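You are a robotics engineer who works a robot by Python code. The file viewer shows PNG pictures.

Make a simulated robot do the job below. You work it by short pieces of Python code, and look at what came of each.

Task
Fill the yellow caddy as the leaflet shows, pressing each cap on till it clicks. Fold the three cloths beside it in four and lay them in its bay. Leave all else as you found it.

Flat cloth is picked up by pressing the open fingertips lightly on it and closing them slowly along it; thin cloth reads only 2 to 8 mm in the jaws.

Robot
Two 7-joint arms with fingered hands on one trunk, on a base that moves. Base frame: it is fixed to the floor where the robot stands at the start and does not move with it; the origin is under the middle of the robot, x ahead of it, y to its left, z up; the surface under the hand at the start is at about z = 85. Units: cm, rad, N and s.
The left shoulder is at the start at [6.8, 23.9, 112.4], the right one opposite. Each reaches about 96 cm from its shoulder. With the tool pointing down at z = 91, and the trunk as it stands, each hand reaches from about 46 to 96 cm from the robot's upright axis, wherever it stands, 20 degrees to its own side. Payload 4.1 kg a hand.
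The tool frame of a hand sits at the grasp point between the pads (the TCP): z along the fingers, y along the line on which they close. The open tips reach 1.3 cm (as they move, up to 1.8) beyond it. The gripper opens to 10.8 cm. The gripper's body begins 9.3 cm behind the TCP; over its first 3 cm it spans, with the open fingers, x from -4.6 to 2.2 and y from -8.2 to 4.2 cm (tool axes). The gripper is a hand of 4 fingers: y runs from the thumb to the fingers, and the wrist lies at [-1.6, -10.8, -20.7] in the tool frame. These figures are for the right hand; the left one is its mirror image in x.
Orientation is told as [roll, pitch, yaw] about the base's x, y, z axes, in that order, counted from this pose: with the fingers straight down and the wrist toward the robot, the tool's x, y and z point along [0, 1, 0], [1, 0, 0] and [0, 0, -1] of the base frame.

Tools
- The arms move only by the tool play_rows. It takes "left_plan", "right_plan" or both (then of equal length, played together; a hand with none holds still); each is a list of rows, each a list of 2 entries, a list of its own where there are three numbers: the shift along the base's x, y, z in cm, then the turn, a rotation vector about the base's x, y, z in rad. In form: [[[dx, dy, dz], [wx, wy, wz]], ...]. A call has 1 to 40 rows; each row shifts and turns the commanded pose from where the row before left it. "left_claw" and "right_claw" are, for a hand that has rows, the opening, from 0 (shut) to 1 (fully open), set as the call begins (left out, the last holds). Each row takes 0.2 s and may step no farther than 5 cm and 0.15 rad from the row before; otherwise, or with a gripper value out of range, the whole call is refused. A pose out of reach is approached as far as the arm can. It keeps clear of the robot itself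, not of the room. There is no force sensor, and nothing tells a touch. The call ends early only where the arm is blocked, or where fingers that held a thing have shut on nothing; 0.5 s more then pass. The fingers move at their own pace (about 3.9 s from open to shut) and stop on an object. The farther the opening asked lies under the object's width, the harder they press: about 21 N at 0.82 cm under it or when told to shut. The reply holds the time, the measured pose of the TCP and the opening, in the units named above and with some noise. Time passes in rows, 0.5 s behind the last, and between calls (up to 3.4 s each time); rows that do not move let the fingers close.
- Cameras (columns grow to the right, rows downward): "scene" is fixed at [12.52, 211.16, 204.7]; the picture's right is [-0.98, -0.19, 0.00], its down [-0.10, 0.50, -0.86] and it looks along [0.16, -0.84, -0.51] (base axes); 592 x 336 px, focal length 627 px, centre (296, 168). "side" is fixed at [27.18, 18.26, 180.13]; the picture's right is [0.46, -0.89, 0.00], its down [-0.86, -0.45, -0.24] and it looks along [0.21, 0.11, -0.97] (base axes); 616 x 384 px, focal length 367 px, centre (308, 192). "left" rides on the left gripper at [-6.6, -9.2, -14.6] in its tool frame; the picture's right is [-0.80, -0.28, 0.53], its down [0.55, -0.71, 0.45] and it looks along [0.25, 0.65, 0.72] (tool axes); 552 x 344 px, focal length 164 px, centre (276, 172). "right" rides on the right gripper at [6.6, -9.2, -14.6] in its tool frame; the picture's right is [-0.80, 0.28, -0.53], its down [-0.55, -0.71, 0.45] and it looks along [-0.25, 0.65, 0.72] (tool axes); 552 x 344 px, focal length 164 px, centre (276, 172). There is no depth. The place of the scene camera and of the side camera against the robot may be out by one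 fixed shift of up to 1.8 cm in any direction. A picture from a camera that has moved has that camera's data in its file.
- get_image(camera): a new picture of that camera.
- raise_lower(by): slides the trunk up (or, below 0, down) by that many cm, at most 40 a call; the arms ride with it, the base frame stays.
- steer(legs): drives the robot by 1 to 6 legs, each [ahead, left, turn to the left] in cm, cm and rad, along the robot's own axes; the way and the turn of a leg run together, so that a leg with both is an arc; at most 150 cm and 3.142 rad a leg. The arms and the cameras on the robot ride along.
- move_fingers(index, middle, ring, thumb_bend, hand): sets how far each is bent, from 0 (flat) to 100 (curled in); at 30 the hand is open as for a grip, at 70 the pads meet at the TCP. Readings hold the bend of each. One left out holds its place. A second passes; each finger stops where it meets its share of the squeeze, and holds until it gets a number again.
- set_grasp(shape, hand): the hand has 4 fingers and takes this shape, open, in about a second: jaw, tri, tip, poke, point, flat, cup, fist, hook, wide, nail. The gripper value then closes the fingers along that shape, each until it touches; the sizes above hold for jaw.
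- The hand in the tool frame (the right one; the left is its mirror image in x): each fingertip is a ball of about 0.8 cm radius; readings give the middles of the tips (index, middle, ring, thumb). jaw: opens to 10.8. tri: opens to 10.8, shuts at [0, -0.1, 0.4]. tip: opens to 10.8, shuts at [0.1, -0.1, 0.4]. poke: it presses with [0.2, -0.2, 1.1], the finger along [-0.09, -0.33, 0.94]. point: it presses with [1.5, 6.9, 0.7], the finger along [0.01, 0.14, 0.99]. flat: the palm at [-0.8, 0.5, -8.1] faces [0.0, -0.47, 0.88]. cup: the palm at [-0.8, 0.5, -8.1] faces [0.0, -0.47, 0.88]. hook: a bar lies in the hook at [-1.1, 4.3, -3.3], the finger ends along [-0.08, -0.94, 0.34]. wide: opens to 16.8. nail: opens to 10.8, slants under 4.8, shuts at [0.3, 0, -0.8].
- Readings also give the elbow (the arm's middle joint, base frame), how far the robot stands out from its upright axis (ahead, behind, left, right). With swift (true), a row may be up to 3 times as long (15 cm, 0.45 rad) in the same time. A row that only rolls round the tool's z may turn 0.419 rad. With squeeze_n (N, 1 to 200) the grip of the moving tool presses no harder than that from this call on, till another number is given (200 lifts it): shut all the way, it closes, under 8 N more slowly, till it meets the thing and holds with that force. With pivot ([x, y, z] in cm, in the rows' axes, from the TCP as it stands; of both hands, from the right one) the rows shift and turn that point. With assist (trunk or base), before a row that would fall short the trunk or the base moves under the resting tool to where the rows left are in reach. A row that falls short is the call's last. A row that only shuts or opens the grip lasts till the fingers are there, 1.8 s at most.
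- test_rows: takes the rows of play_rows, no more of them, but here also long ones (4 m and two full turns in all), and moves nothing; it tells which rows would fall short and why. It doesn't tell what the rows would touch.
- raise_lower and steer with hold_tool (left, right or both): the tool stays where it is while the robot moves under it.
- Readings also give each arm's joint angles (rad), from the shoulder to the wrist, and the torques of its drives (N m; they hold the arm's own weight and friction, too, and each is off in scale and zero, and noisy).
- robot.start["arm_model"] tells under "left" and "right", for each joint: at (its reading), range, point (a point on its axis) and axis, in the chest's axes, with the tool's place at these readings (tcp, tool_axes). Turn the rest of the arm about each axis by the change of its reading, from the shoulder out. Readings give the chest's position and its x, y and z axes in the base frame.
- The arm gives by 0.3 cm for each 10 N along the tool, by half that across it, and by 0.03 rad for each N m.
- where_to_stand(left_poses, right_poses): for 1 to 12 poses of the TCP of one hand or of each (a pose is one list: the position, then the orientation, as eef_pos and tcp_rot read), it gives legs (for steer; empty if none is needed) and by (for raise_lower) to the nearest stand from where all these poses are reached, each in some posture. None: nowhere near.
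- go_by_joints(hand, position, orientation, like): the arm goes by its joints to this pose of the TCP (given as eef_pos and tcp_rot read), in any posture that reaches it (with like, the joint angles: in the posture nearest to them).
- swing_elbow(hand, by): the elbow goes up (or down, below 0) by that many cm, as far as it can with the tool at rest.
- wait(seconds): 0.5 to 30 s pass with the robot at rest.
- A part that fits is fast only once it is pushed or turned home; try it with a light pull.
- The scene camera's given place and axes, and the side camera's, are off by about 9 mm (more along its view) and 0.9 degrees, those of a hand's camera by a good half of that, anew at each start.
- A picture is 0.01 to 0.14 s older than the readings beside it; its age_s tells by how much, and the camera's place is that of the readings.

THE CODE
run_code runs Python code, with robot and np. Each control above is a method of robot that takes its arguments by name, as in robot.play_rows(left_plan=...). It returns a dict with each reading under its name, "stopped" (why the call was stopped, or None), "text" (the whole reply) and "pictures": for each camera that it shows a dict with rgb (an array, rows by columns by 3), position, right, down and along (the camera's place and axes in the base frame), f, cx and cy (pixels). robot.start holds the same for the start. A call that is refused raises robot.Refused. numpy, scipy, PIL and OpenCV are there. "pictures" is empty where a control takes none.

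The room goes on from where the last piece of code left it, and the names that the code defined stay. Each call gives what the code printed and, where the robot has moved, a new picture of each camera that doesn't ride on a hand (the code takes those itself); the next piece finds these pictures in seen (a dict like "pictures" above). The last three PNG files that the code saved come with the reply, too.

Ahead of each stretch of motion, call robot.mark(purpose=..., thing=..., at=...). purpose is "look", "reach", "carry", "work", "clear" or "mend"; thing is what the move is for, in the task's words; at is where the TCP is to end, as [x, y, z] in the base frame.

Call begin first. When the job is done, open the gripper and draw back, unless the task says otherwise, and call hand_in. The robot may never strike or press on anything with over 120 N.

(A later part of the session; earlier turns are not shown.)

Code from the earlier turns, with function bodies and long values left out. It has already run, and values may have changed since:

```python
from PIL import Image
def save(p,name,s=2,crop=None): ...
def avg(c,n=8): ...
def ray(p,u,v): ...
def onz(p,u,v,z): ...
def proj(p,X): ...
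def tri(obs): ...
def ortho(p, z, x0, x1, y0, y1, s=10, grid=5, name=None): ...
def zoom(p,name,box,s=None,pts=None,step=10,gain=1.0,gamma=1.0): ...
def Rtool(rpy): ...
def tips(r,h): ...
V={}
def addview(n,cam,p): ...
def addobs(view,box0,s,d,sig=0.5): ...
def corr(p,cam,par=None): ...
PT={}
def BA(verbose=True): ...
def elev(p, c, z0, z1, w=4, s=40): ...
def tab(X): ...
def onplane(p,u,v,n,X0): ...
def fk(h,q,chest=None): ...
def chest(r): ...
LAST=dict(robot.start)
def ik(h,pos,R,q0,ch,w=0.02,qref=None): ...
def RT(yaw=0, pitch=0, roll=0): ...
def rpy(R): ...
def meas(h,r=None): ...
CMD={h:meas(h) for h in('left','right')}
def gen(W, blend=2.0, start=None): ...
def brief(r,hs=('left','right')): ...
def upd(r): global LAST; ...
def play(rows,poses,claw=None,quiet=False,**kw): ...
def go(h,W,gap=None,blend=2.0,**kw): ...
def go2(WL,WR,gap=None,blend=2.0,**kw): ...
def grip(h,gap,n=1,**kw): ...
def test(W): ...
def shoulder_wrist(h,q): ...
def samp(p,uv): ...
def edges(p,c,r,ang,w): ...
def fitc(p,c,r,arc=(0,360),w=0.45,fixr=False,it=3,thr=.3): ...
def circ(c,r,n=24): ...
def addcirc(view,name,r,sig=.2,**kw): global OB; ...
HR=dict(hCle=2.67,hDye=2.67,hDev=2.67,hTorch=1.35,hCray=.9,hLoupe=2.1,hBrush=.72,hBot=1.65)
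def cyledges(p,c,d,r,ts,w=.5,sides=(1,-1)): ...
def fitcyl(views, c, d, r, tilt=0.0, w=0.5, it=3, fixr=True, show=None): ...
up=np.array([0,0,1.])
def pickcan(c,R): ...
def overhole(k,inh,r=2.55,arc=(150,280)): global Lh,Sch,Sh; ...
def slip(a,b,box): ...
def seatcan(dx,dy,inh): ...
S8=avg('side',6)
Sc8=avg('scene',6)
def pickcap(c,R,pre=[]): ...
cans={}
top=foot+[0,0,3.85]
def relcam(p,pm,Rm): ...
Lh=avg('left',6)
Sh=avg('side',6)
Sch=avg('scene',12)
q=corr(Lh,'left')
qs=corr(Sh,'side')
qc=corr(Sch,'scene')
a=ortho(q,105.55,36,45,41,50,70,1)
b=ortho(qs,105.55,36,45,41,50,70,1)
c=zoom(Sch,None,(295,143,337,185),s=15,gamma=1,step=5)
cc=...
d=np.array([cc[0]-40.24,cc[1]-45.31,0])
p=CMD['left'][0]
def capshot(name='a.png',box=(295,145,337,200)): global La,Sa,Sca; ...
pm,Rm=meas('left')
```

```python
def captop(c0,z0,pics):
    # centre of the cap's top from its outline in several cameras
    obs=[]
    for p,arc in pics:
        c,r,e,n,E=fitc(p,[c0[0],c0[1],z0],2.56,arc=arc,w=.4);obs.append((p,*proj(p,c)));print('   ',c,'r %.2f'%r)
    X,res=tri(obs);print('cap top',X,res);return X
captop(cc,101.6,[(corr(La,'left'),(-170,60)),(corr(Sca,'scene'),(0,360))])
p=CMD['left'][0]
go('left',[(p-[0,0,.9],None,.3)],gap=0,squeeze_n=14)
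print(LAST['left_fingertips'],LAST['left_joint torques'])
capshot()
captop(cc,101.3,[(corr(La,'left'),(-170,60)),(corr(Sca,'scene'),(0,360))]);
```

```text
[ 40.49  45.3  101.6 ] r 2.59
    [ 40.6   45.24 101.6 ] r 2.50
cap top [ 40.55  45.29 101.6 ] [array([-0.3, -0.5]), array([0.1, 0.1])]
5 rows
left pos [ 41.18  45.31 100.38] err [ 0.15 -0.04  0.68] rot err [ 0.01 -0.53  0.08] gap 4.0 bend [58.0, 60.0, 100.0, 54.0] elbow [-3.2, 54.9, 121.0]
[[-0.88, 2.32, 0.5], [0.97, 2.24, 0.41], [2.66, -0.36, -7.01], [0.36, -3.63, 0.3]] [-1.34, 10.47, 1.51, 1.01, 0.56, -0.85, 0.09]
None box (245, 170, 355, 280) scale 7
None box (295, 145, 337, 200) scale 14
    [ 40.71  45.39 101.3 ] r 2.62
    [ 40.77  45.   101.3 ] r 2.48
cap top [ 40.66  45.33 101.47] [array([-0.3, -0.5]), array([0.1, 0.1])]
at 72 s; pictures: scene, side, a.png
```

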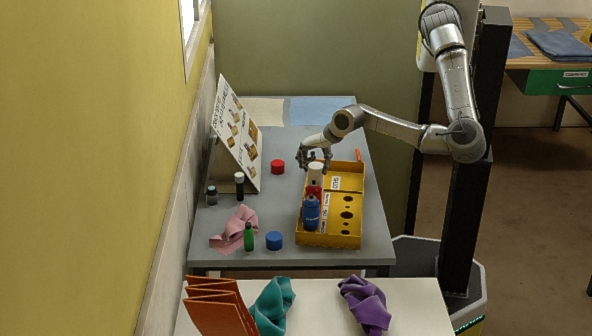

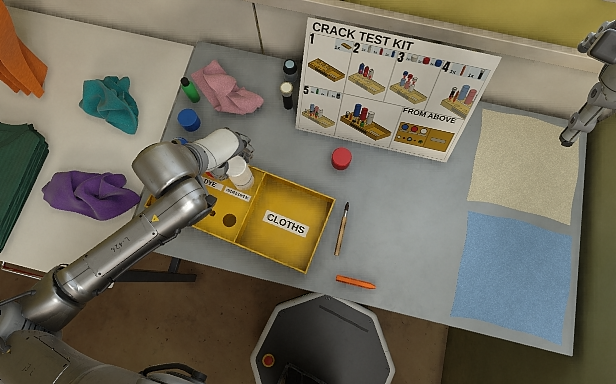

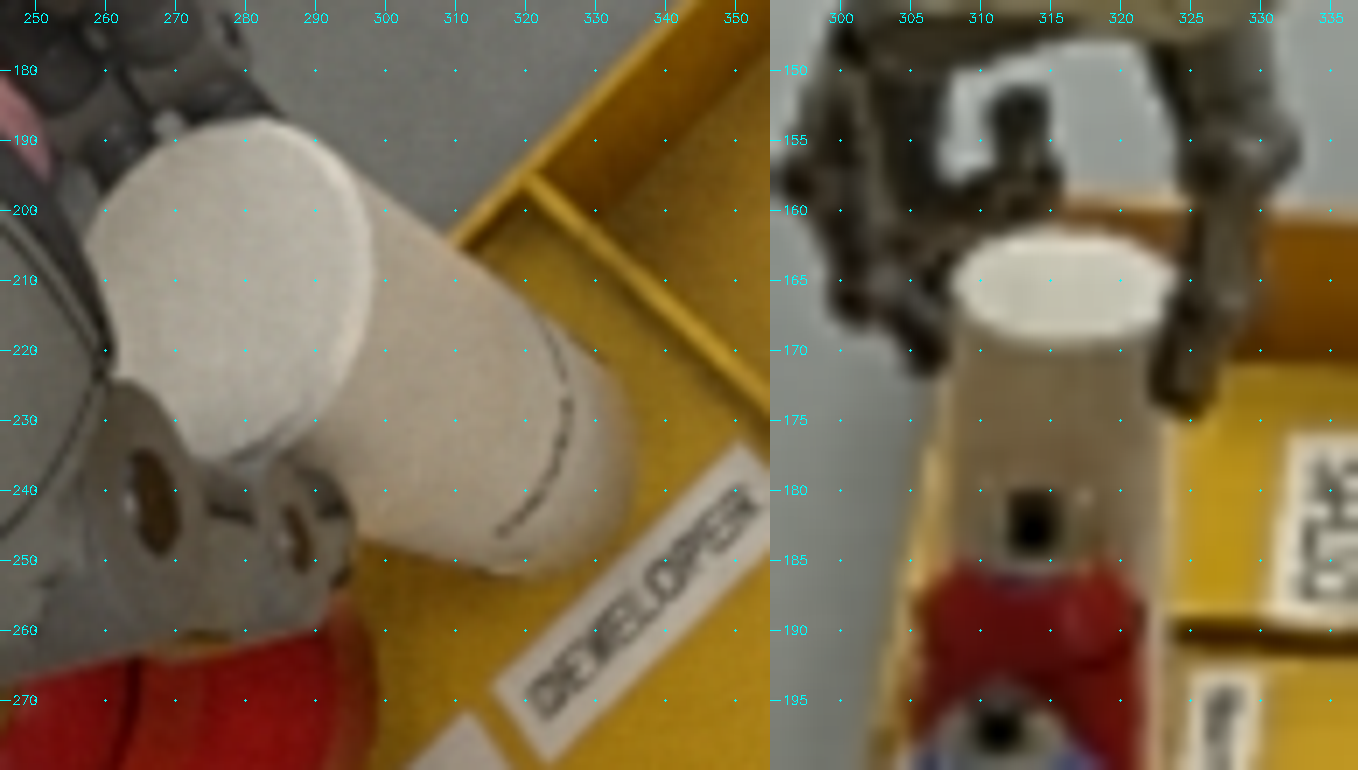

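```python
p=CMD['left'][0]
go('left',[(p-[0,0,.7],None,.3)],gap=0,squeeze_n=22)
print(LAST['left_fingertips'],LAST['left_joint torques'])
capshot()
captop(cc,101.4,[(corr(La,'left'),(-170,60)),(corr(Sca,'scene'),(0,360))]);
```

```text
5 rows
left pos [ 41.22  45.3  100.27] err [ 0.19 -0.05  1.27] rot err [ 0.17 -0.56 -0.03] gap 3.85 bend [59.0, 61.0, 100.0, 55.0] elbow [-3.1, 54.9, 120.9]
[[-0.99, 2.2, 0.42], [1.02, 2.05, 0.33], [2.66, -0.36, -7.01], [0.36, -3.63, 0.3]] [-4.3, 8.55, -2.68, -1.05, 1.17, -1.64, 0.08]
None box (245, 170, 355, 280) scale 7
None box (295, 145, 337, 200) scale 14
    [ 40.64  45.34 101.4 ] r 2.60
    [ 40.74  45.16 101.4 ] r 2.47
cap top [ 40.67  45.32 101.46] [array([-0.3, -0.5]), array([0.1, 0.1])]
at 73 s; pictures: scene, side, a.png
```

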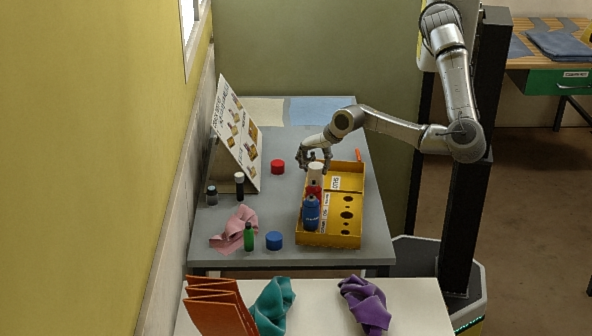

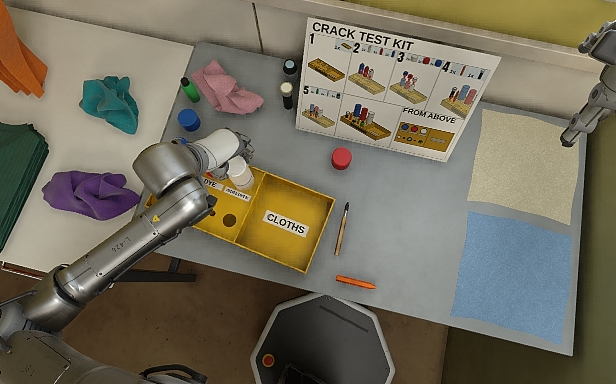

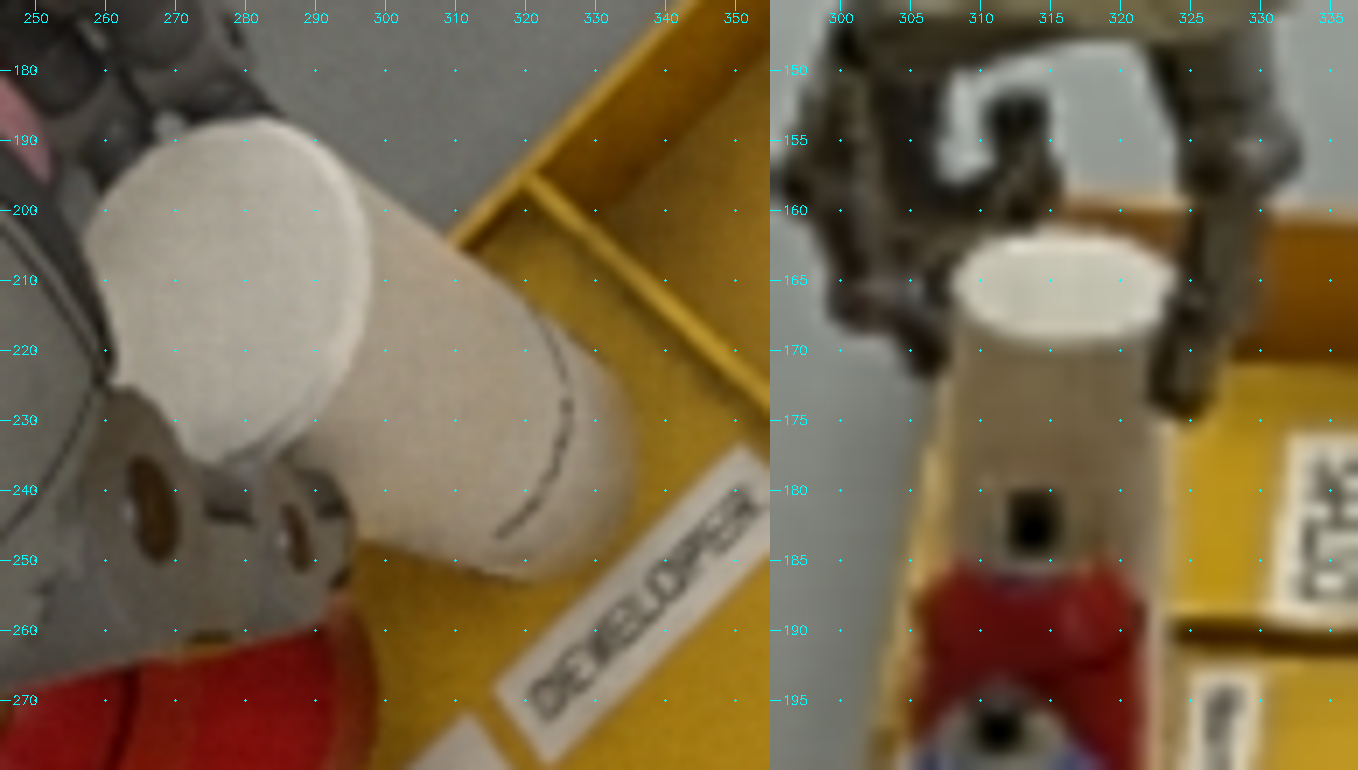

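```python
Lb,Scb=La,Sca
p=CMD['left'][0]
go('left',[(p+[0,0,2.3],None,.7)],gap=0,squeeze_n=8)
print(LAST['left_fingertips'],LAST['left_joint torques'])
capshot()
captop(cc,102.2,[(corr(La,'left'),(-170,60)),(corr(Sca,'scene'),(0,360))]);
slip(Lb,La,(310,215,330,250))
```

```text
6 rows
left pos [ 41.06  45.32 101.33] err [ 0.03 -0.03  0.03] rot err [-0.17 -0.26  0.2 ] gap 3.89 bend [58.0, 59.0, 100.0, 51.0] elbow [-3.3, 55.3, 121.6]
[[-1.0, 2.27, 0.49], [0.86, 2.18, 0.43], [2.66, -0.36, -7.01], [0.43, -3.71, 0.32]] [3.48, 13.93, 7.25, 6.09, -1.05, 0.95, 0.14]
None box (245, 170, 355, 280) scale 7
None box (295, 145, 337, 200) scale 14
    [ 40.52  45.34 102.2 ] r 2.60
    [ 40.6   45.11 102.2 ] r 2.50
cap top [ 40.52  45.31 102.29] [array([-0.3, -0.5]), array([0.1, 0.1])]
in-hand shift [ 0.25 -0.36] match 0.77
at 75 s; pictures: scene, side, a.png
```

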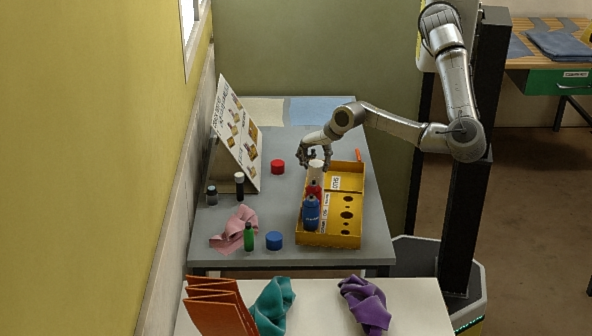

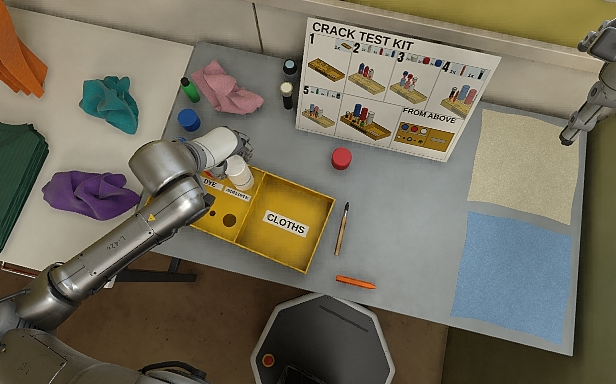

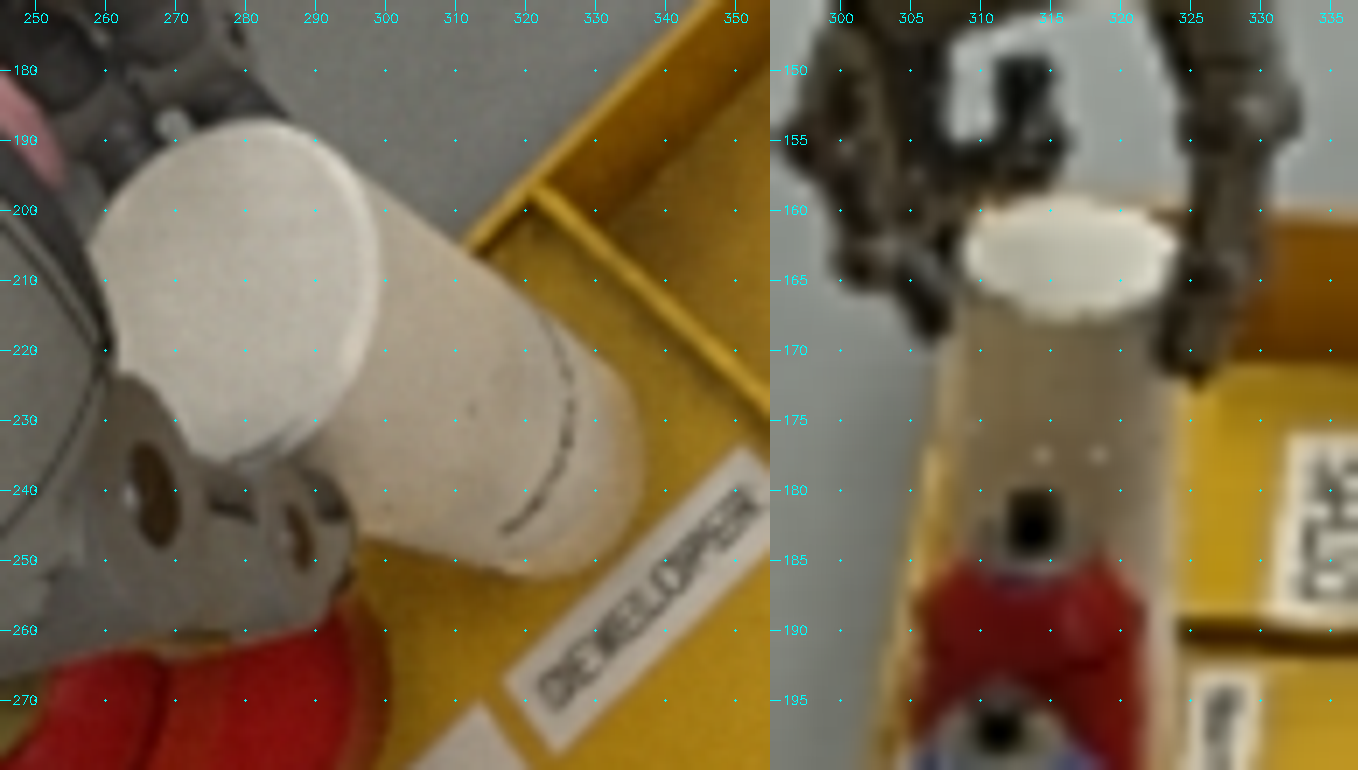

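```python
p=CMD['left'][0]
go('left',[(p-[0,0,1.1],None,.6)])
p=CMD['left'][0];c=PT['rCap']
robot.mark(purpose='reach',thing='red cap',at=[c[0],c[1],87.9])
R=RT(-30);tgt=np.array([c[0],c[1],93])-R@[.1,-.05,0]
go('left',[(p,None,1,.1,3),(p+[0,0,4.5],None,2.5),([48,36,104.5],RT(-20),4),(tgt+[-1,1,5],R,4),(tgt,R,2.5)],gap=7.8)
L9=avg('left',6);S9=avg('side',6);Sc9=avg('scene',8)
q=corr(L9,'left')
c9=fitc(q,[c[0],c[1],88.85],2.56,w=.35);print(c9[:4])
captop(c,88.85,[(q,(0,360)),(corr(S8,'side'),(0,360)),(corr(Sc9,'scene'),(0,360))])
captop(cc,101.45,[(corr(S9,'side'),(0,360)),(corr(Sc9,'scene'),(0,360))])
zoom(L9,'a.png',(200,0,552,344),s=3,gamma=.8,step=20,pts=proj(q,c9[4]));
zoom(Sc9,'b.png',(290,150,340,235),s=10,gamma=.8);
```

```text
4 rows
left pos [ 41.05  45.29 100.47] err [ 0.02 -0.06  0.27] rot err [-0.06 -0.28  0.2 ] gap 3.96 bend [58.0, 59.0, 100.0, 52.0] elbow [-3.3, 55.0, 121.1]
16 rows
left pos [57.97 25.56 93.04] err [ 0.04 -0.03  0.04] rot err [ 0.04 -0.16  0.21] gap 7.92 bend [41.0, 41.0, 95.0, 41.0] elbow [18.0, 46.7, 112.3]
(array([57.77, 25.72, 88.85]), np.float64(2.536418276812518), np.float64(0.01677933601377024), 58)
    [57.77 25.72 88.85] r 2.54
    [57.84 25.68 88.85] r 2.57
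    [57.76 26.26 88.85] r 2.55
cap top [57.92 25.73 88.54] [array([ 0.2, -0.1]), array([-0.1,  0. ]), array([-0.1, -0.1])]
    [ 40.43  45.37 101.45] r 2.62
    [ 40.41  45.45 101.45] r 2.59
cap top [ 40.43  45.39 101.41] [array([-0.,  0.]), array([-0., -0.])]
a.png box (200, 0, 552, 344) scale 3
b.png box (290, 150, 340, 235) scale 10
at 81 s; pictures: scene, side, a.png, b.png
```

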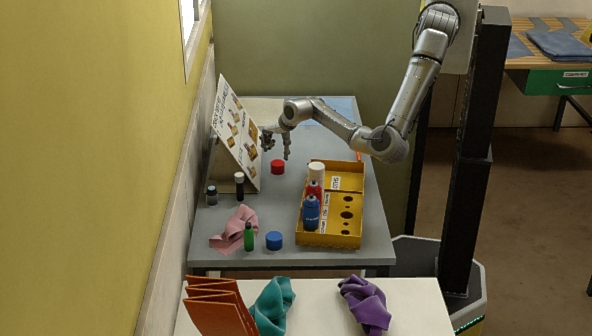

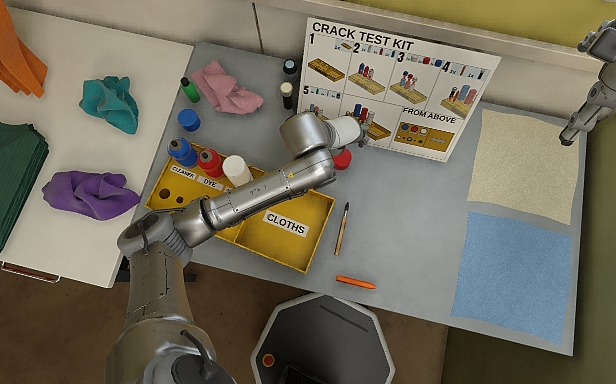

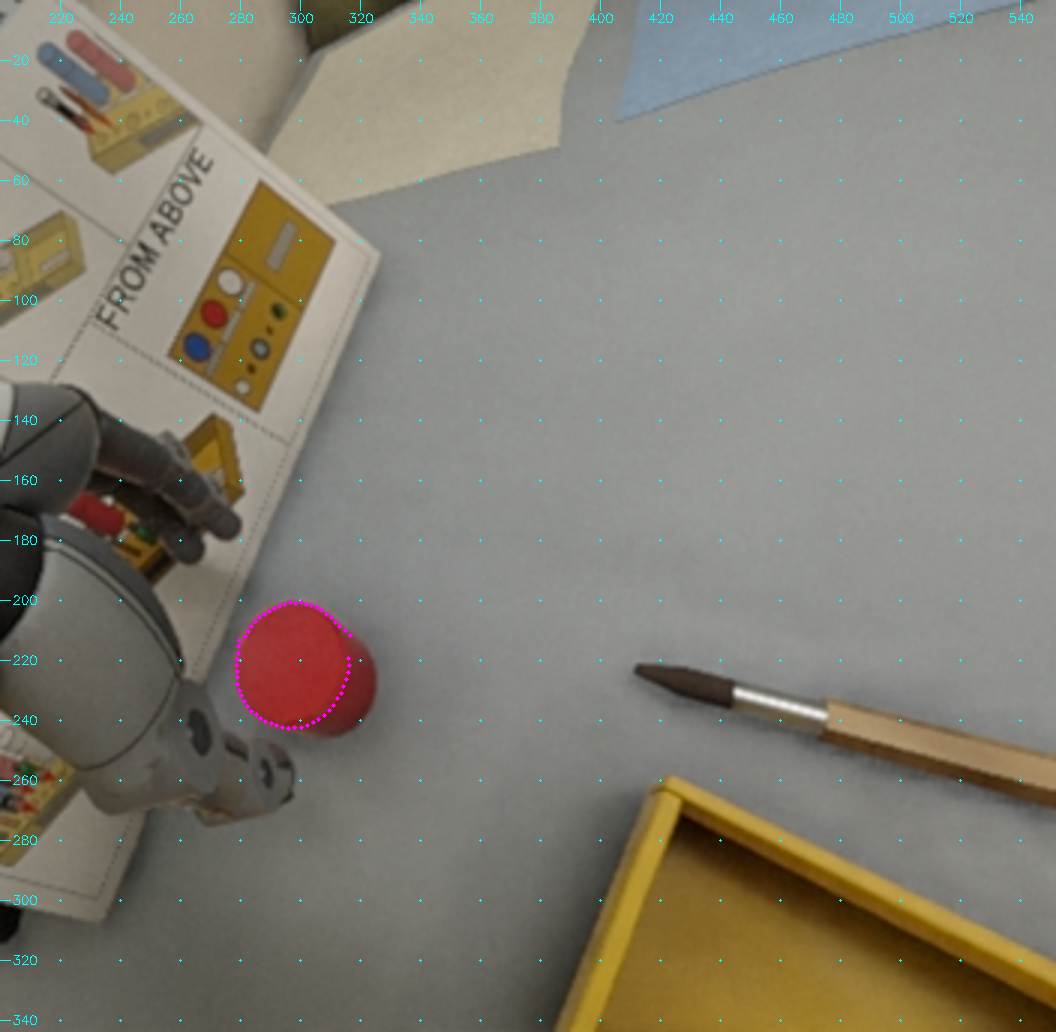

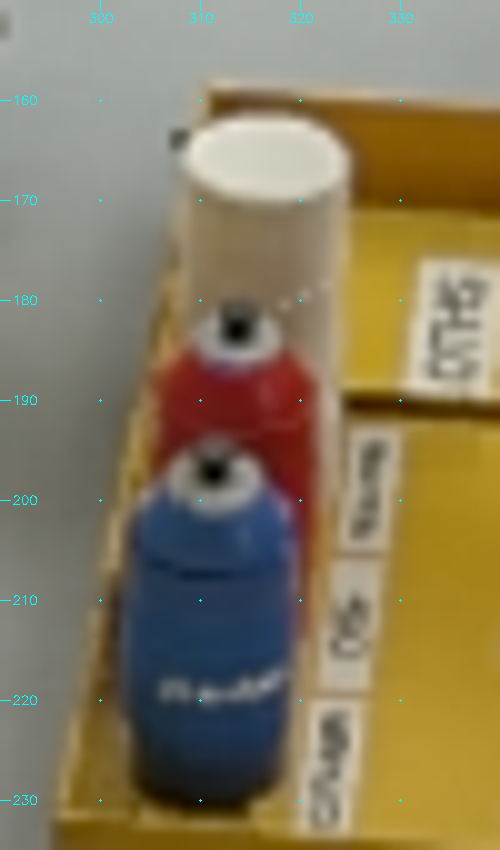

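```python
addview('left9','left',L9)
addobs('left9',(200,0),3,dict(cFR=(670,774),brTip=(634,668),lBR=(382,256),yNL=(560,146),lBL=(106,920),fB=(197,347),fR=(214,314),fW=(231,282)),.7)
def pickcap(c,R,pre=[]):
    tgt=np.array([c[0],c[1],87.9])-R@[.1,-.1,0]
    go('left',pre+[(tgt+[0,0,3],R,2,.14),(tgt,R,1.5)])
    grip('left',0,2,squeeze_n=8);print(LAST['left_fingertips'])
    pm,Rm=meas('left');inh=Rm.T@(np.array([c[0],c[1],85.05])-pm);print('cap foot in tool',inh);return inh
def overcan(c0,inh,earlier):
    global Lh,Sh,Sch
    Lh=avg('left',6);Sh=avg('side',6);Sch=avg('scene',10)
    q=corr(Lh,'left');qs=corr(Sh,'side');qc=corr(Sch,'scene')
    pm,Rm=meas('left');foot=pm+Rm@inh;print('foot',foot)
    X=captop(foot,foot[2]+3.75,[(q,(-170,60)),(qc,(0,360))])
    print('side',fitc(qs,X,2.5,arc=(-200,-20),w=.35)[:4])
    cc,_,_=fitcyl([(q,0,5,1)]+earlier,[c0[0],c0[1],91],up,2.56,w=.35)
    pts=np.vstack([circ(X,2.52,30),circ(X-[0,0,3.75],2.52,30),circ([cc[0],cc[1],97.6],2.55,30)])
    u,v=np.round(proj(qc,X)).astype(int)
    a=zoom(Lh,None,(240,160,360,280),s=6,gamma=.8,pts=proj(q,pts));b=zoom(Sch,None,(u-25,v-15,u+25,v+45),s=12,gamma=.8,pts=proj(qc,pts))
    Image.fromarray(np.hstack([a,b])).save('a.png');print('correction',cc[:2]-X[:2]);return cc,X
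inh=pickcap([57.85,25.72],RT(-30))
R=RT(-8);h=cans['r'];tgt=np.array([h[0]+.15,h[1],101.8])-R@inh
robot.mark(purpose='carry',thing='red cap',at=(tgt-[0,0,4.2]).tolist())
p=CMD['left'][0]
go('left',[(p+[0,0,4],None,2.5),([53,35,102],RT(-25),4),([47,48,106.5],RT(-12),4),(tgt+[0,0,1.2],R,3),(tgt,R,1)],blend=2.5)
cc,X=overcan(h,inh,[(corr(S9,'side'),0,6,.5),(corr(Sc9,'scene'),3,6,.3),(corr(S8,'side'),0,6,.5)])
print(fitc(corr(S9,'side'),[h[0],h[1],99.45],1.4,w=.35)[:4],fitc(corr(V['left7'][1],'left'),[h[0],h[1],99.45],1.4,w=.35)[:4])
```

```text
6 rows
left pos [57.88 25.6  87.93] err [-0.01  0.02  0.03] rot err [0.   0.   0.21] gap 7.92 bend [41.0, 41.0, 95.0, 41.0] elbow [17.4, 45.2, 111.0]
2 rows
left pos [57.88 25.59 87.95] err [-0.01  0.01  0.05] rot err [-0.06 -0.1   0.21] gap 4.22 bend [55.0, 55.0, 100.0, 54.0] elbow [17.3, 45.2, 111.0]
[[-0.87, 2.83, 0.46], [0.94, 2.87, 0.33], [2.69, -0.68, -6.79], [0.29, -3.09, 0.29]]
cap foot in tool [ 0.1 -0.1  2.9]
16 rows
left pos [ 40.15  52.82 104.72] err [-0.01 -0.06  0.02] rot err [-0.15  0.14  0.09] gap 4.29 bend [55.0, 56.0, 100.0, 54.0] elbow [-4.9, 57.3, 126.4]
foot [ 40.06  52.92 101.82]
    [ 40.1   52.79 105.57] r 2.49
    [ 40.23  52.65 105.57] r 2.33
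cap top [ 40.15  52.77 105.61] [array([-0.3, -0.6]), array([0.2, 0.1])]
side (array([ 40.17,  52.89, 105.61]), np.float64(2.307207347824398), np.float64(0.020496636370010535), 58)
cyl [39.93 53.   91.  ] dir [0.0, -0.0, 1.0] r 2.56 res [np.float64(0.127), np.float64(0.07), np.float64(0.114), np.float64(0.072)] [50, 50, 50, 50]
None box (240, 160, 360, 280) scale 6
None box (np.int64(289), np.int64(151), np.int64(339), np.int64(211)) scale 12
correction [-0.22  0.23]
(array([39.88, 52.95, 99.45]), np.float64(1.4116582887717988), np.float64(0.032116400876748497), 60) (array([39.93, 53.03, 99.45]), np.float64(1.4154442392648308), np.float64(0.016757945839570354), 57)
at 89 s; pictures: scene, side, a.png
```

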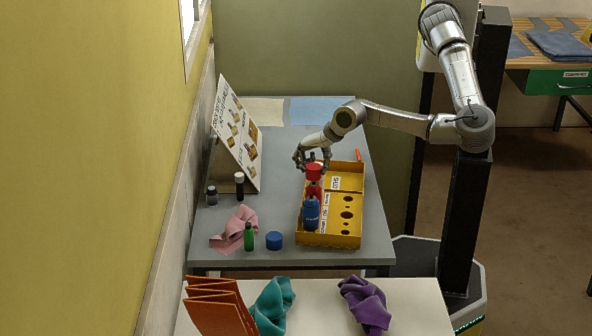

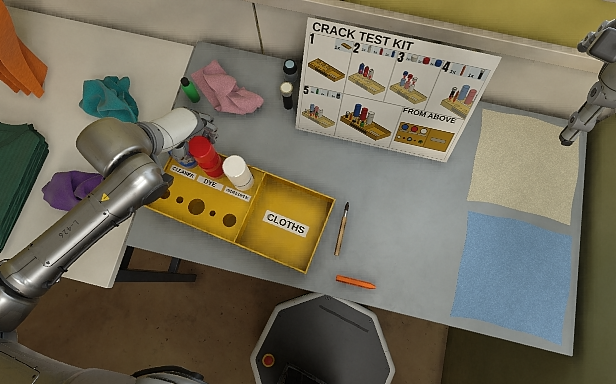

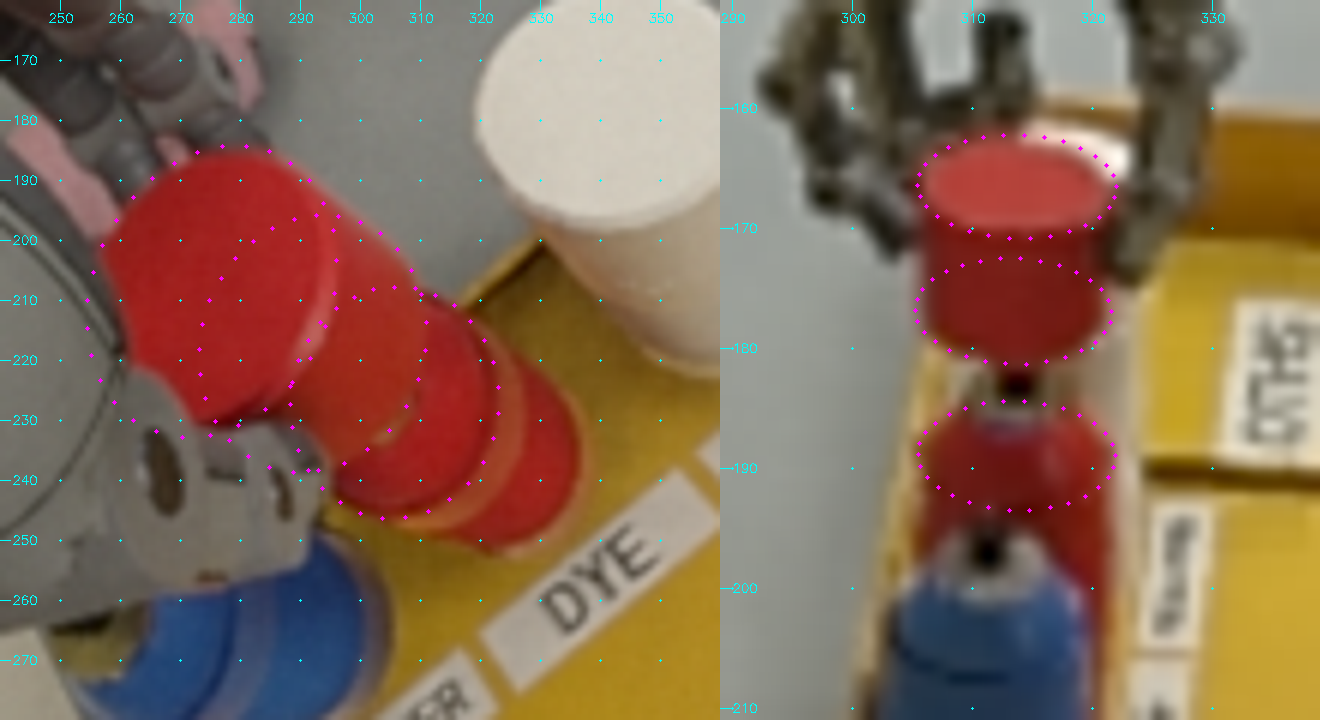

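```python
def presscap(d,cc,X,thing):
    global La,Sca,Lb,Scb
    d=np.array([d[0],d[1],0]);p=CMD['left'][0];tr=X[2]-101.45
    robot.mark(purpose='work',thing=thing,at=(p+d-[0,0,tr]).tolist())
    go('left',[(p+d-[0,0,.7],None,.7),(p+d-[0,0,tr-.5],None,.8),(p+d-[0,0,tr+.1],None,.5)])
    if abs(meas('left')[0][2]-CMD['left'][0][2])>.55: capshot();raise RuntimeError('early contact')
    go('left',[(p+d-[0,0,tr+1.45],None,.4)],gap=0,squeeze_n=22)
    Lb=avg('left',3);Scb=avg('scene',8)
    captop(cc,101.45,[(corr(Lb,'left'),(-170,60)),(corr(Scb,'scene'),(0,360))])
    go('left',[(p+d-[0,0,tr-.8],None,.7)],gap=0,squeeze_n=8)
    La=avg('left',3);Sca=avg('scene',8)
    captop(cc,102.25,[(corr(La,'left'),(-170,60)),(corr(Sca,'scene'),(0,360))])
    u,v=np.round(proj(corr(Sca,'scene'),[cc[0],cc[1],101.5])).astype(int)
    ims=[zoom(x,None,(250,175,350,275),s=5,gamma=.8) for x in (Lb,La)]+[zoom(x,None,(u-15,v-10,u+15,v+40),s=10,gamma=.8) for x in (Scb,Sca)]
    Image.fromarray(np.hstack(ims)).save('a.png')
presscap((-.2,.13),cc,X,'red cap')
```

```text
8 rows
left pos [ 39.99  52.95 100.6 ] err [ 0.03 -0.06  0.16] rot err [-0.1   0.13 -0.02] gap 4.44 bend [55.0, 55.0, 100.0, 53.0] elbow [-5.0, 56.2, 124.1]
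6 rows
left pos [ 40.11  52.97 100.26] err [ 0.15 -0.04  1.17] rot err [ 0.23 -0.44 -0.02] gap 4.25 bend [56.0, 57.0, 100.0, 55.0] elbow [-4.8, 56.1, 123.8]
    [ 39.91  52.97 101.45] r 2.60
    [ 40.11  52.87 101.45] r 2.50
cap top [ 40.02  52.97 101.45] [array([-0.4, -0.8]), array([0.2, 0.2])]
6 rows
left pos [ 40.    53.   101.28] err [ 0.04 -0.01 -0.06] rot err [-0.13 -0.1  -0.02] gap 4.25 bend [55.0, 56.0, 100.0, 53.0] elbow [-5.1, 56.4, 124.6]
    [ 39.92  52.98 102.25] r 2.59
    [ 40.    52.81 102.25] r 2.42
cap top [ 39.93  52.96 102.32] [array([-0.2, -0.4]), array([0.1, 0.1])]
None box (250, 175, 350, 275) scale 5
None box (250, 175, 350, 275) scale 5
None box (np.int64(299), np.int64(168), np.int64(329), np.int64(218)) scale 10
None box (np.int64(299), np.int64(168), np.int64(329), np.int64(218)) scale 10
at 95 s; pictures: scene, side, a.png
```

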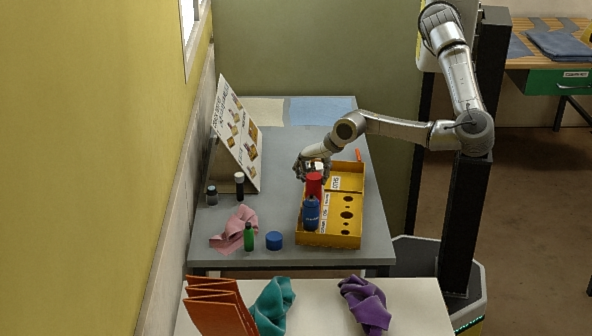

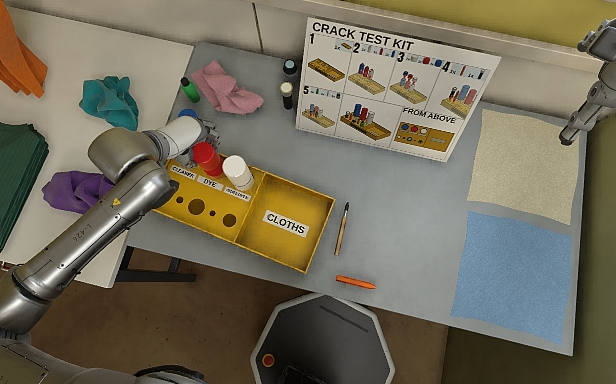

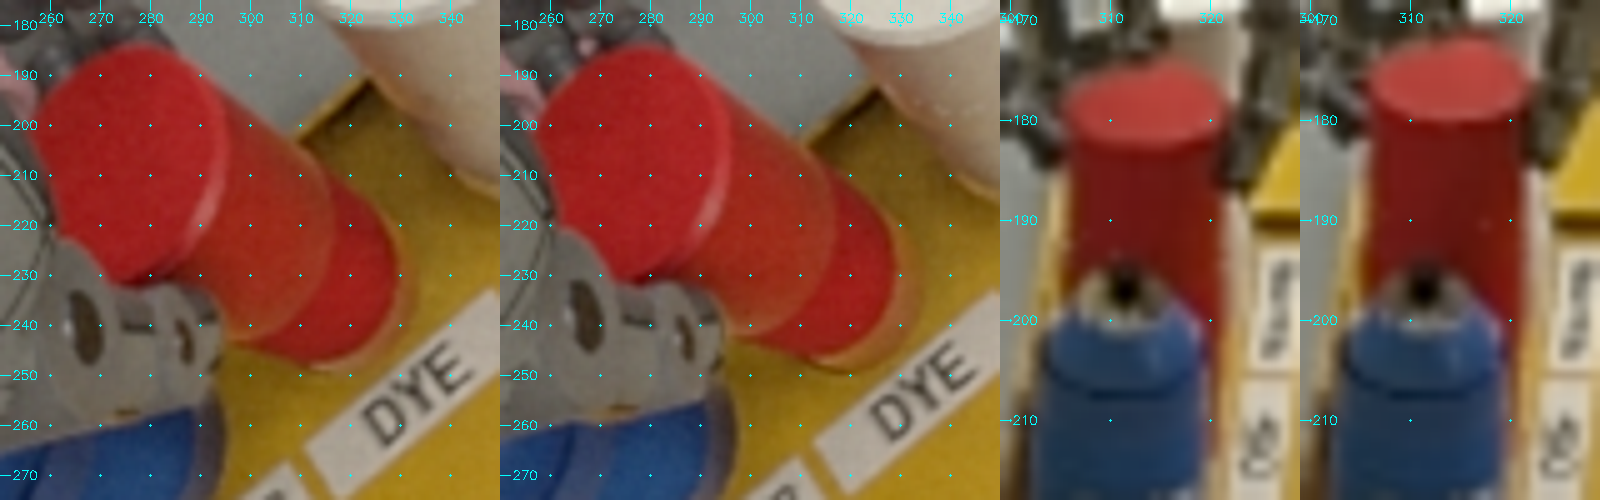

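```python
p=CMD['left'][0]
go('left',[(p-[0,0,1.1],None,.6)])
c=fitc(corr(S9,'side'),[49,67.3,88.8],2.56)[0];print(c)
p=CMD['left'][0]
robot.mark(purpose='reach',thing='blue cap',at=[c[0],c[1],87.9])
R=RT(-55);tgt=np.array([c[0],c[1],92.5])-R@[.1,-.1,0]
go('left',[(p,None,1,.1,3),(p+[0,0,4.8],None,2.5),([47,63,104.5],RT(-35),3.5,.14),(tgt+[0,0,6],R,3.5,.14),(tgt,R,2.5)],gap=7.6)
L10=avg('left',6);S10=avg('side',6);Sc10=avg('scene',8)
q=corr(L10,'left')
c9=fitc(q,[c[0],c[1],88.8],2.56,w=.35);print(c9[:4])
captop(c,88.8,[(q,(0,360)),(corr(S9,'side'),(0,360)),(corr(Sc9,'scene'),(0,360))])
zoom(L10,'a.png',(140,0,552,344),s=3,gamma=.8,step=20,pts=proj(q,c9[4]));
```

```text
4 rows
left pos [ 39.96  52.97 100.4 ] err [ 0.   -0.04  0.16] rot err [-0.02 -0.11 -0.02] gap 4.25 bend [54.0, 56.0, 100.0, 53.0] elbow [-5.0, 56.2, 124.1]
[49.15 67.65 88.8 ]
16 rows
left pos [49.23 67.51 92.46] err [ 0.1   0.   -0.04] rot err [-0.31  0.14 -0.  ] gap 7.55 bend [42.0, 42.0, 95.0, 42.0] elbow [18.8, 56.2, 124.0]
(array([49.03, 67.83, 88.8 ]), np.float64(2.532990823870459), np.float64(0.020720956603510254), 60)
    [49.03 67.84 88.8 ] r 2.54
    [49.15 67.65 88.8 ] r 2.57
    [49.15 67.7  88.8 ] r 2.47
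cap top [49.14 67.73 88.74] [array([-0.4, -0.8]), array([-0.2,  0. ]), array([0. , 0.2])]
a.png box (140, 0, 552, 344) scale 3
at 101 s; pictures: scene, side, a.png
```

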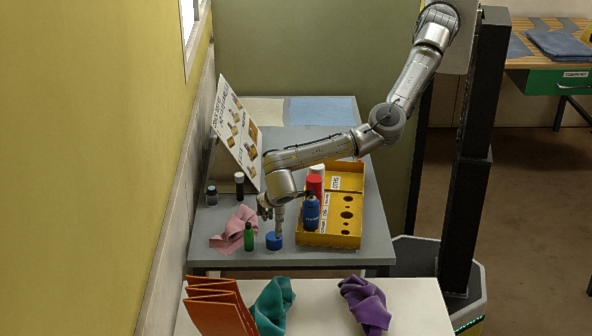

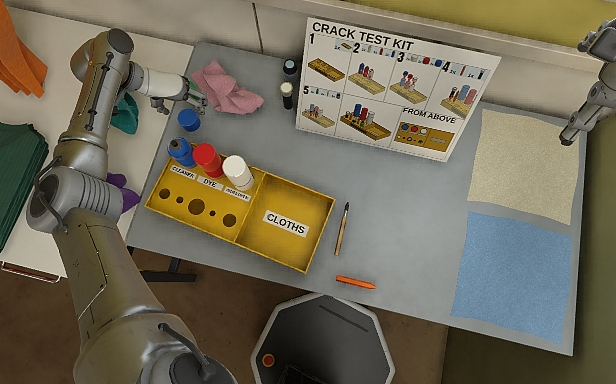

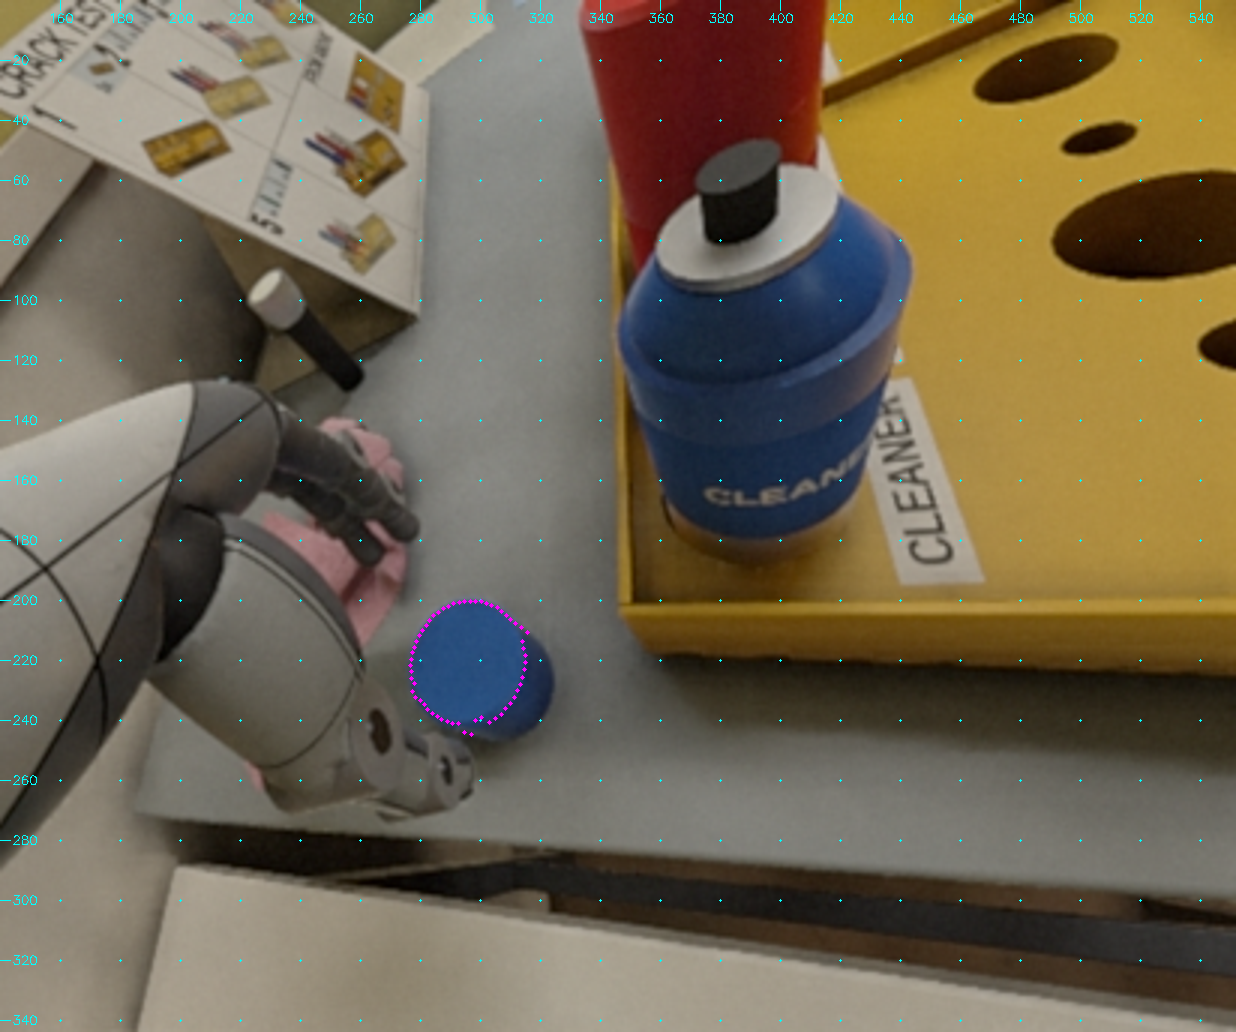

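```python
addview('left10','left',L10)
addcirc('left10','hBrush',HR['hBrush'],sig=.35,w=.3);addcirc('left10','hBot',HR['hBot'],sig=.35,w=.3)
addobs('left10',(140,0),3,dict(lBL=(417,316),lBR=(430,92)),.8)
inh=pickcap([49.1,67.76],RT(-55))
R=RT(-5);h=cans['b'];tgt=np.array([h[0],h[1],101.8])-R@inh
robot.mark(purpose='carry',thing='blue cap',at=(tgt-[0,0,4.2]).tolist())
p=CMD['left'][0]
go('left',[(p+[0,0,7],None,3),([47,66,103.5],RT(-40),3.5,.14),([43.5,63.3,106.3],RT(-15),3,.14),(tgt+[0,0,1],R,3,.14),(tgt,R,1)],blend=2.5)
cc,X=overcan(h,inh,[(corr(L10,'left'),0,6,1),(corr(S10,'side'),0,6,.5),(corr(Sc9,'scene'),0,6,.3)])
print(fitc(corr(S9,'side'),[h[0],h[1],99.45],1.4,w=.35)[:4],fitc(corr(L10,'left'),[h[0],h[1],99.45],1.4,w=.25)[:4])
```

```text
left10 hBrush [29.68 48.46 89.01] d [0.13 0.22] r 0.719 res 0.020 n 60
left10 hBot [30.08 43.87 89.  ] d [0.15 0.31] r 1.650 res 0.020 n 60
5 rows
left pos [49.07 67.62 87.88] err [-0.01 -0.   -0.02] rot err [-0.26  0.17 -0.  ] gap 7.55 bend [42.0, 42.0, 95.0, 42.0] elbow [22.9, 53.9, 122.9]
2 rows
left pos [49.13 67.61 87.95] err [ 0.05 -0.01  0.05] rot err [-0.26  0.17 -0.  ] gap 4.11 bend [55.0, 56.0, 100.0, 53.0] elbow [22.8, 53.9, 122.9]
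[[-1.01, 2.73, 0.4], [0.99, 2.65, 0.38], [2.68, -0.74, -6.84], [0.3, -3.14, 0.33]]
cap foot in tool [ 0.08 -0.15  2.9 ]
14 rows
left pos [ 39.23  60.73 104.87] err [-0.08 -0.1   0.17] rot err [-0.11  0.01 -0.1 ] gap 4.11 bend [55.0, 55.0, 100.0, 54.0] elbow [-5.2, 59.5, 132.7]
foot [ 39.09  60.81 101.97]
    [ 39.11  60.58 105.72] r 2.49
    [ 39.19  60.63 105.72] r 2.42
cap top [ 39.17  60.59 105.68] [array([-0.1, -0.3]), array([0.1, 0.1])]
side (array([ 39.19,  60.63, 105.68]), np.float64(2.496997362036116), np.float64(0.054133606370772025), 59)
cyl [39.27 60.82 91.  ] dir [-0.0, 0.0, 1.0] r 2.56 res [np.float64(0.092), np.float64(0.08), np.float64(0.087), np.float64(0.125)] [50, 50, 49, 50]
None box (240, 160, 360, 280) scale 6
None box (np.int64(287), np.int64(165), np.int64(337), np.int64(225)) scale 12
correction [0.1  0.22]
(array([39.24, 60.72, 99.45]), np.float64(1.4441568528343987), np.float64(0.02934644067788983), 46) (array([39.24, 60.81, 99.45]), np.float64(1.419659145748591), np.float64(0.008841117096676898), 51)
at 108 s; pictures: scene, side, a.png
```

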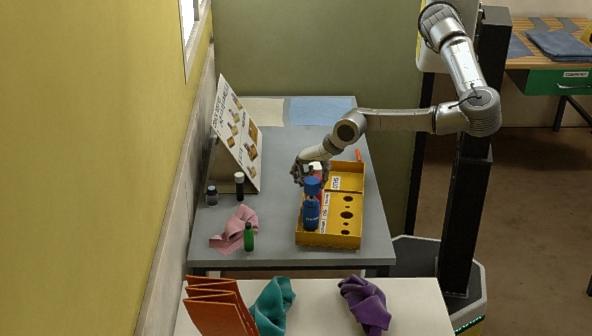

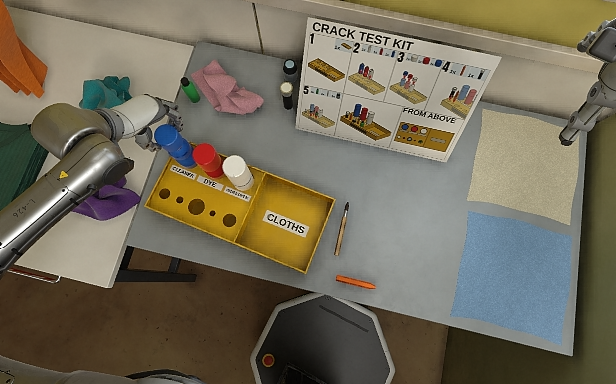

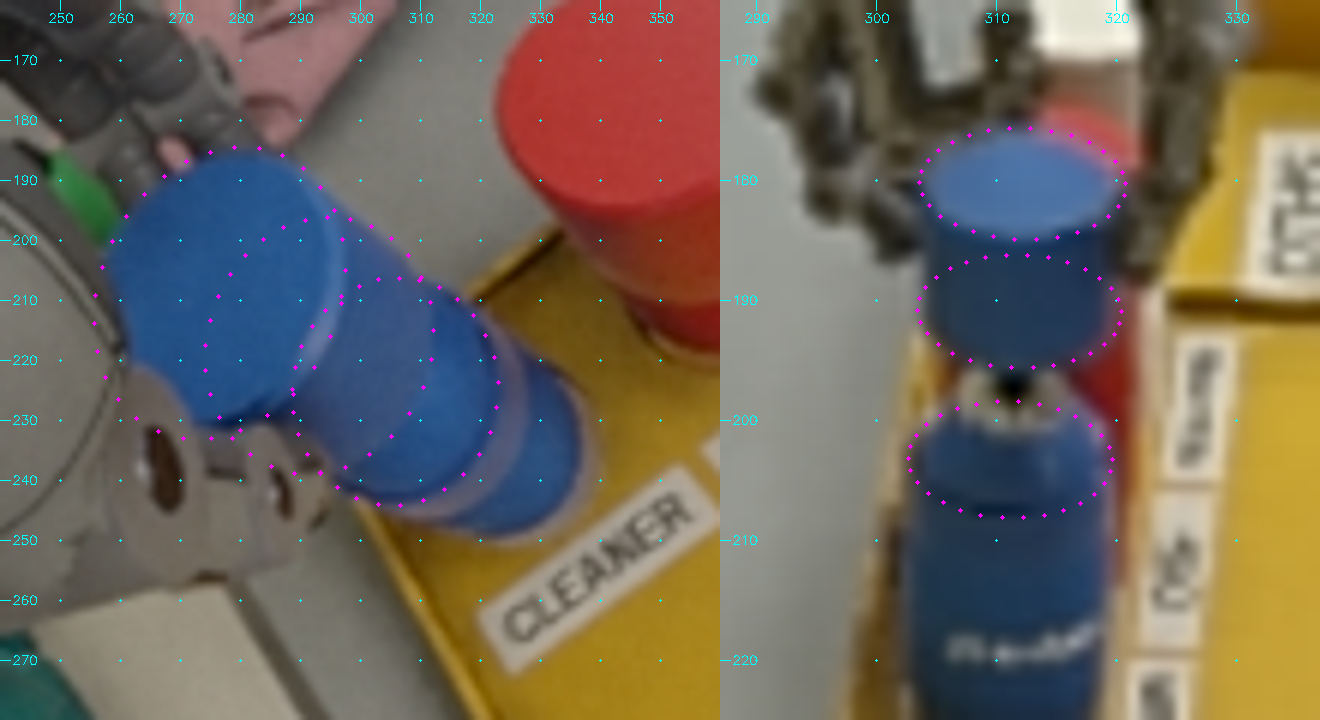

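```python
X[2]-=.1
presscap((.05,.12),cc,X,'blue cap')
```

```text
8 rows
left pos [ 39.33  60.82 100.71] err [-0.03 -0.13  0.24] rot err [-0.11  0.01 -0.21] gap 4.33 bend [55.0, 56.0, 100.0, 54.0] elbow [-4.6, 58.9, 130.0]
6 rows
left pos [ 39.44  60.76 100.41] err [ 0.08 -0.19  1.29] rot err [ 0.36 -0.43 -0.1 ] gap 4.03 bend [56.0, 57.0, 100.0, 55.0] elbow [-4.4, 58.8, 129.5]
    [ 39.25  60.7  101.45] r 2.58
    [ 39.35  60.59 101.45] r 2.50
cap top [ 39.29  60.69 101.48] [array([-0.2, -0.5]), array([0.1, 0.1])]
6 rows
left pos [ 39.35  60.83 101.45] err [-0.01 -0.12  0.08] rot err [-0.01 -0.17  0.07] gap 4.14 bend [55.0, 56.0, 100.0, 53.0] elbow [-4.9, 58.9, 130.3]
    [ 39.18  60.83 102.25] r 2.61
    [ 39.23  60.45 102.25] r 2.44
cap top [ 39.13  60.76 102.43] [array([-0.2, -0.5]), array([0.2, 0.1])]
None box (250, 175, 350, 275) scale 5
None box (250, 175, 350, 275) scale 5
None box (np.int64(296), np.int64(182), np.int64(326), np.int64(232)) scale 10
None box (np.int64(296), np.int64(182), np.int64(326), np.int64(232)) scale 10
at 114 s; pictures: scene, side, a.png
```

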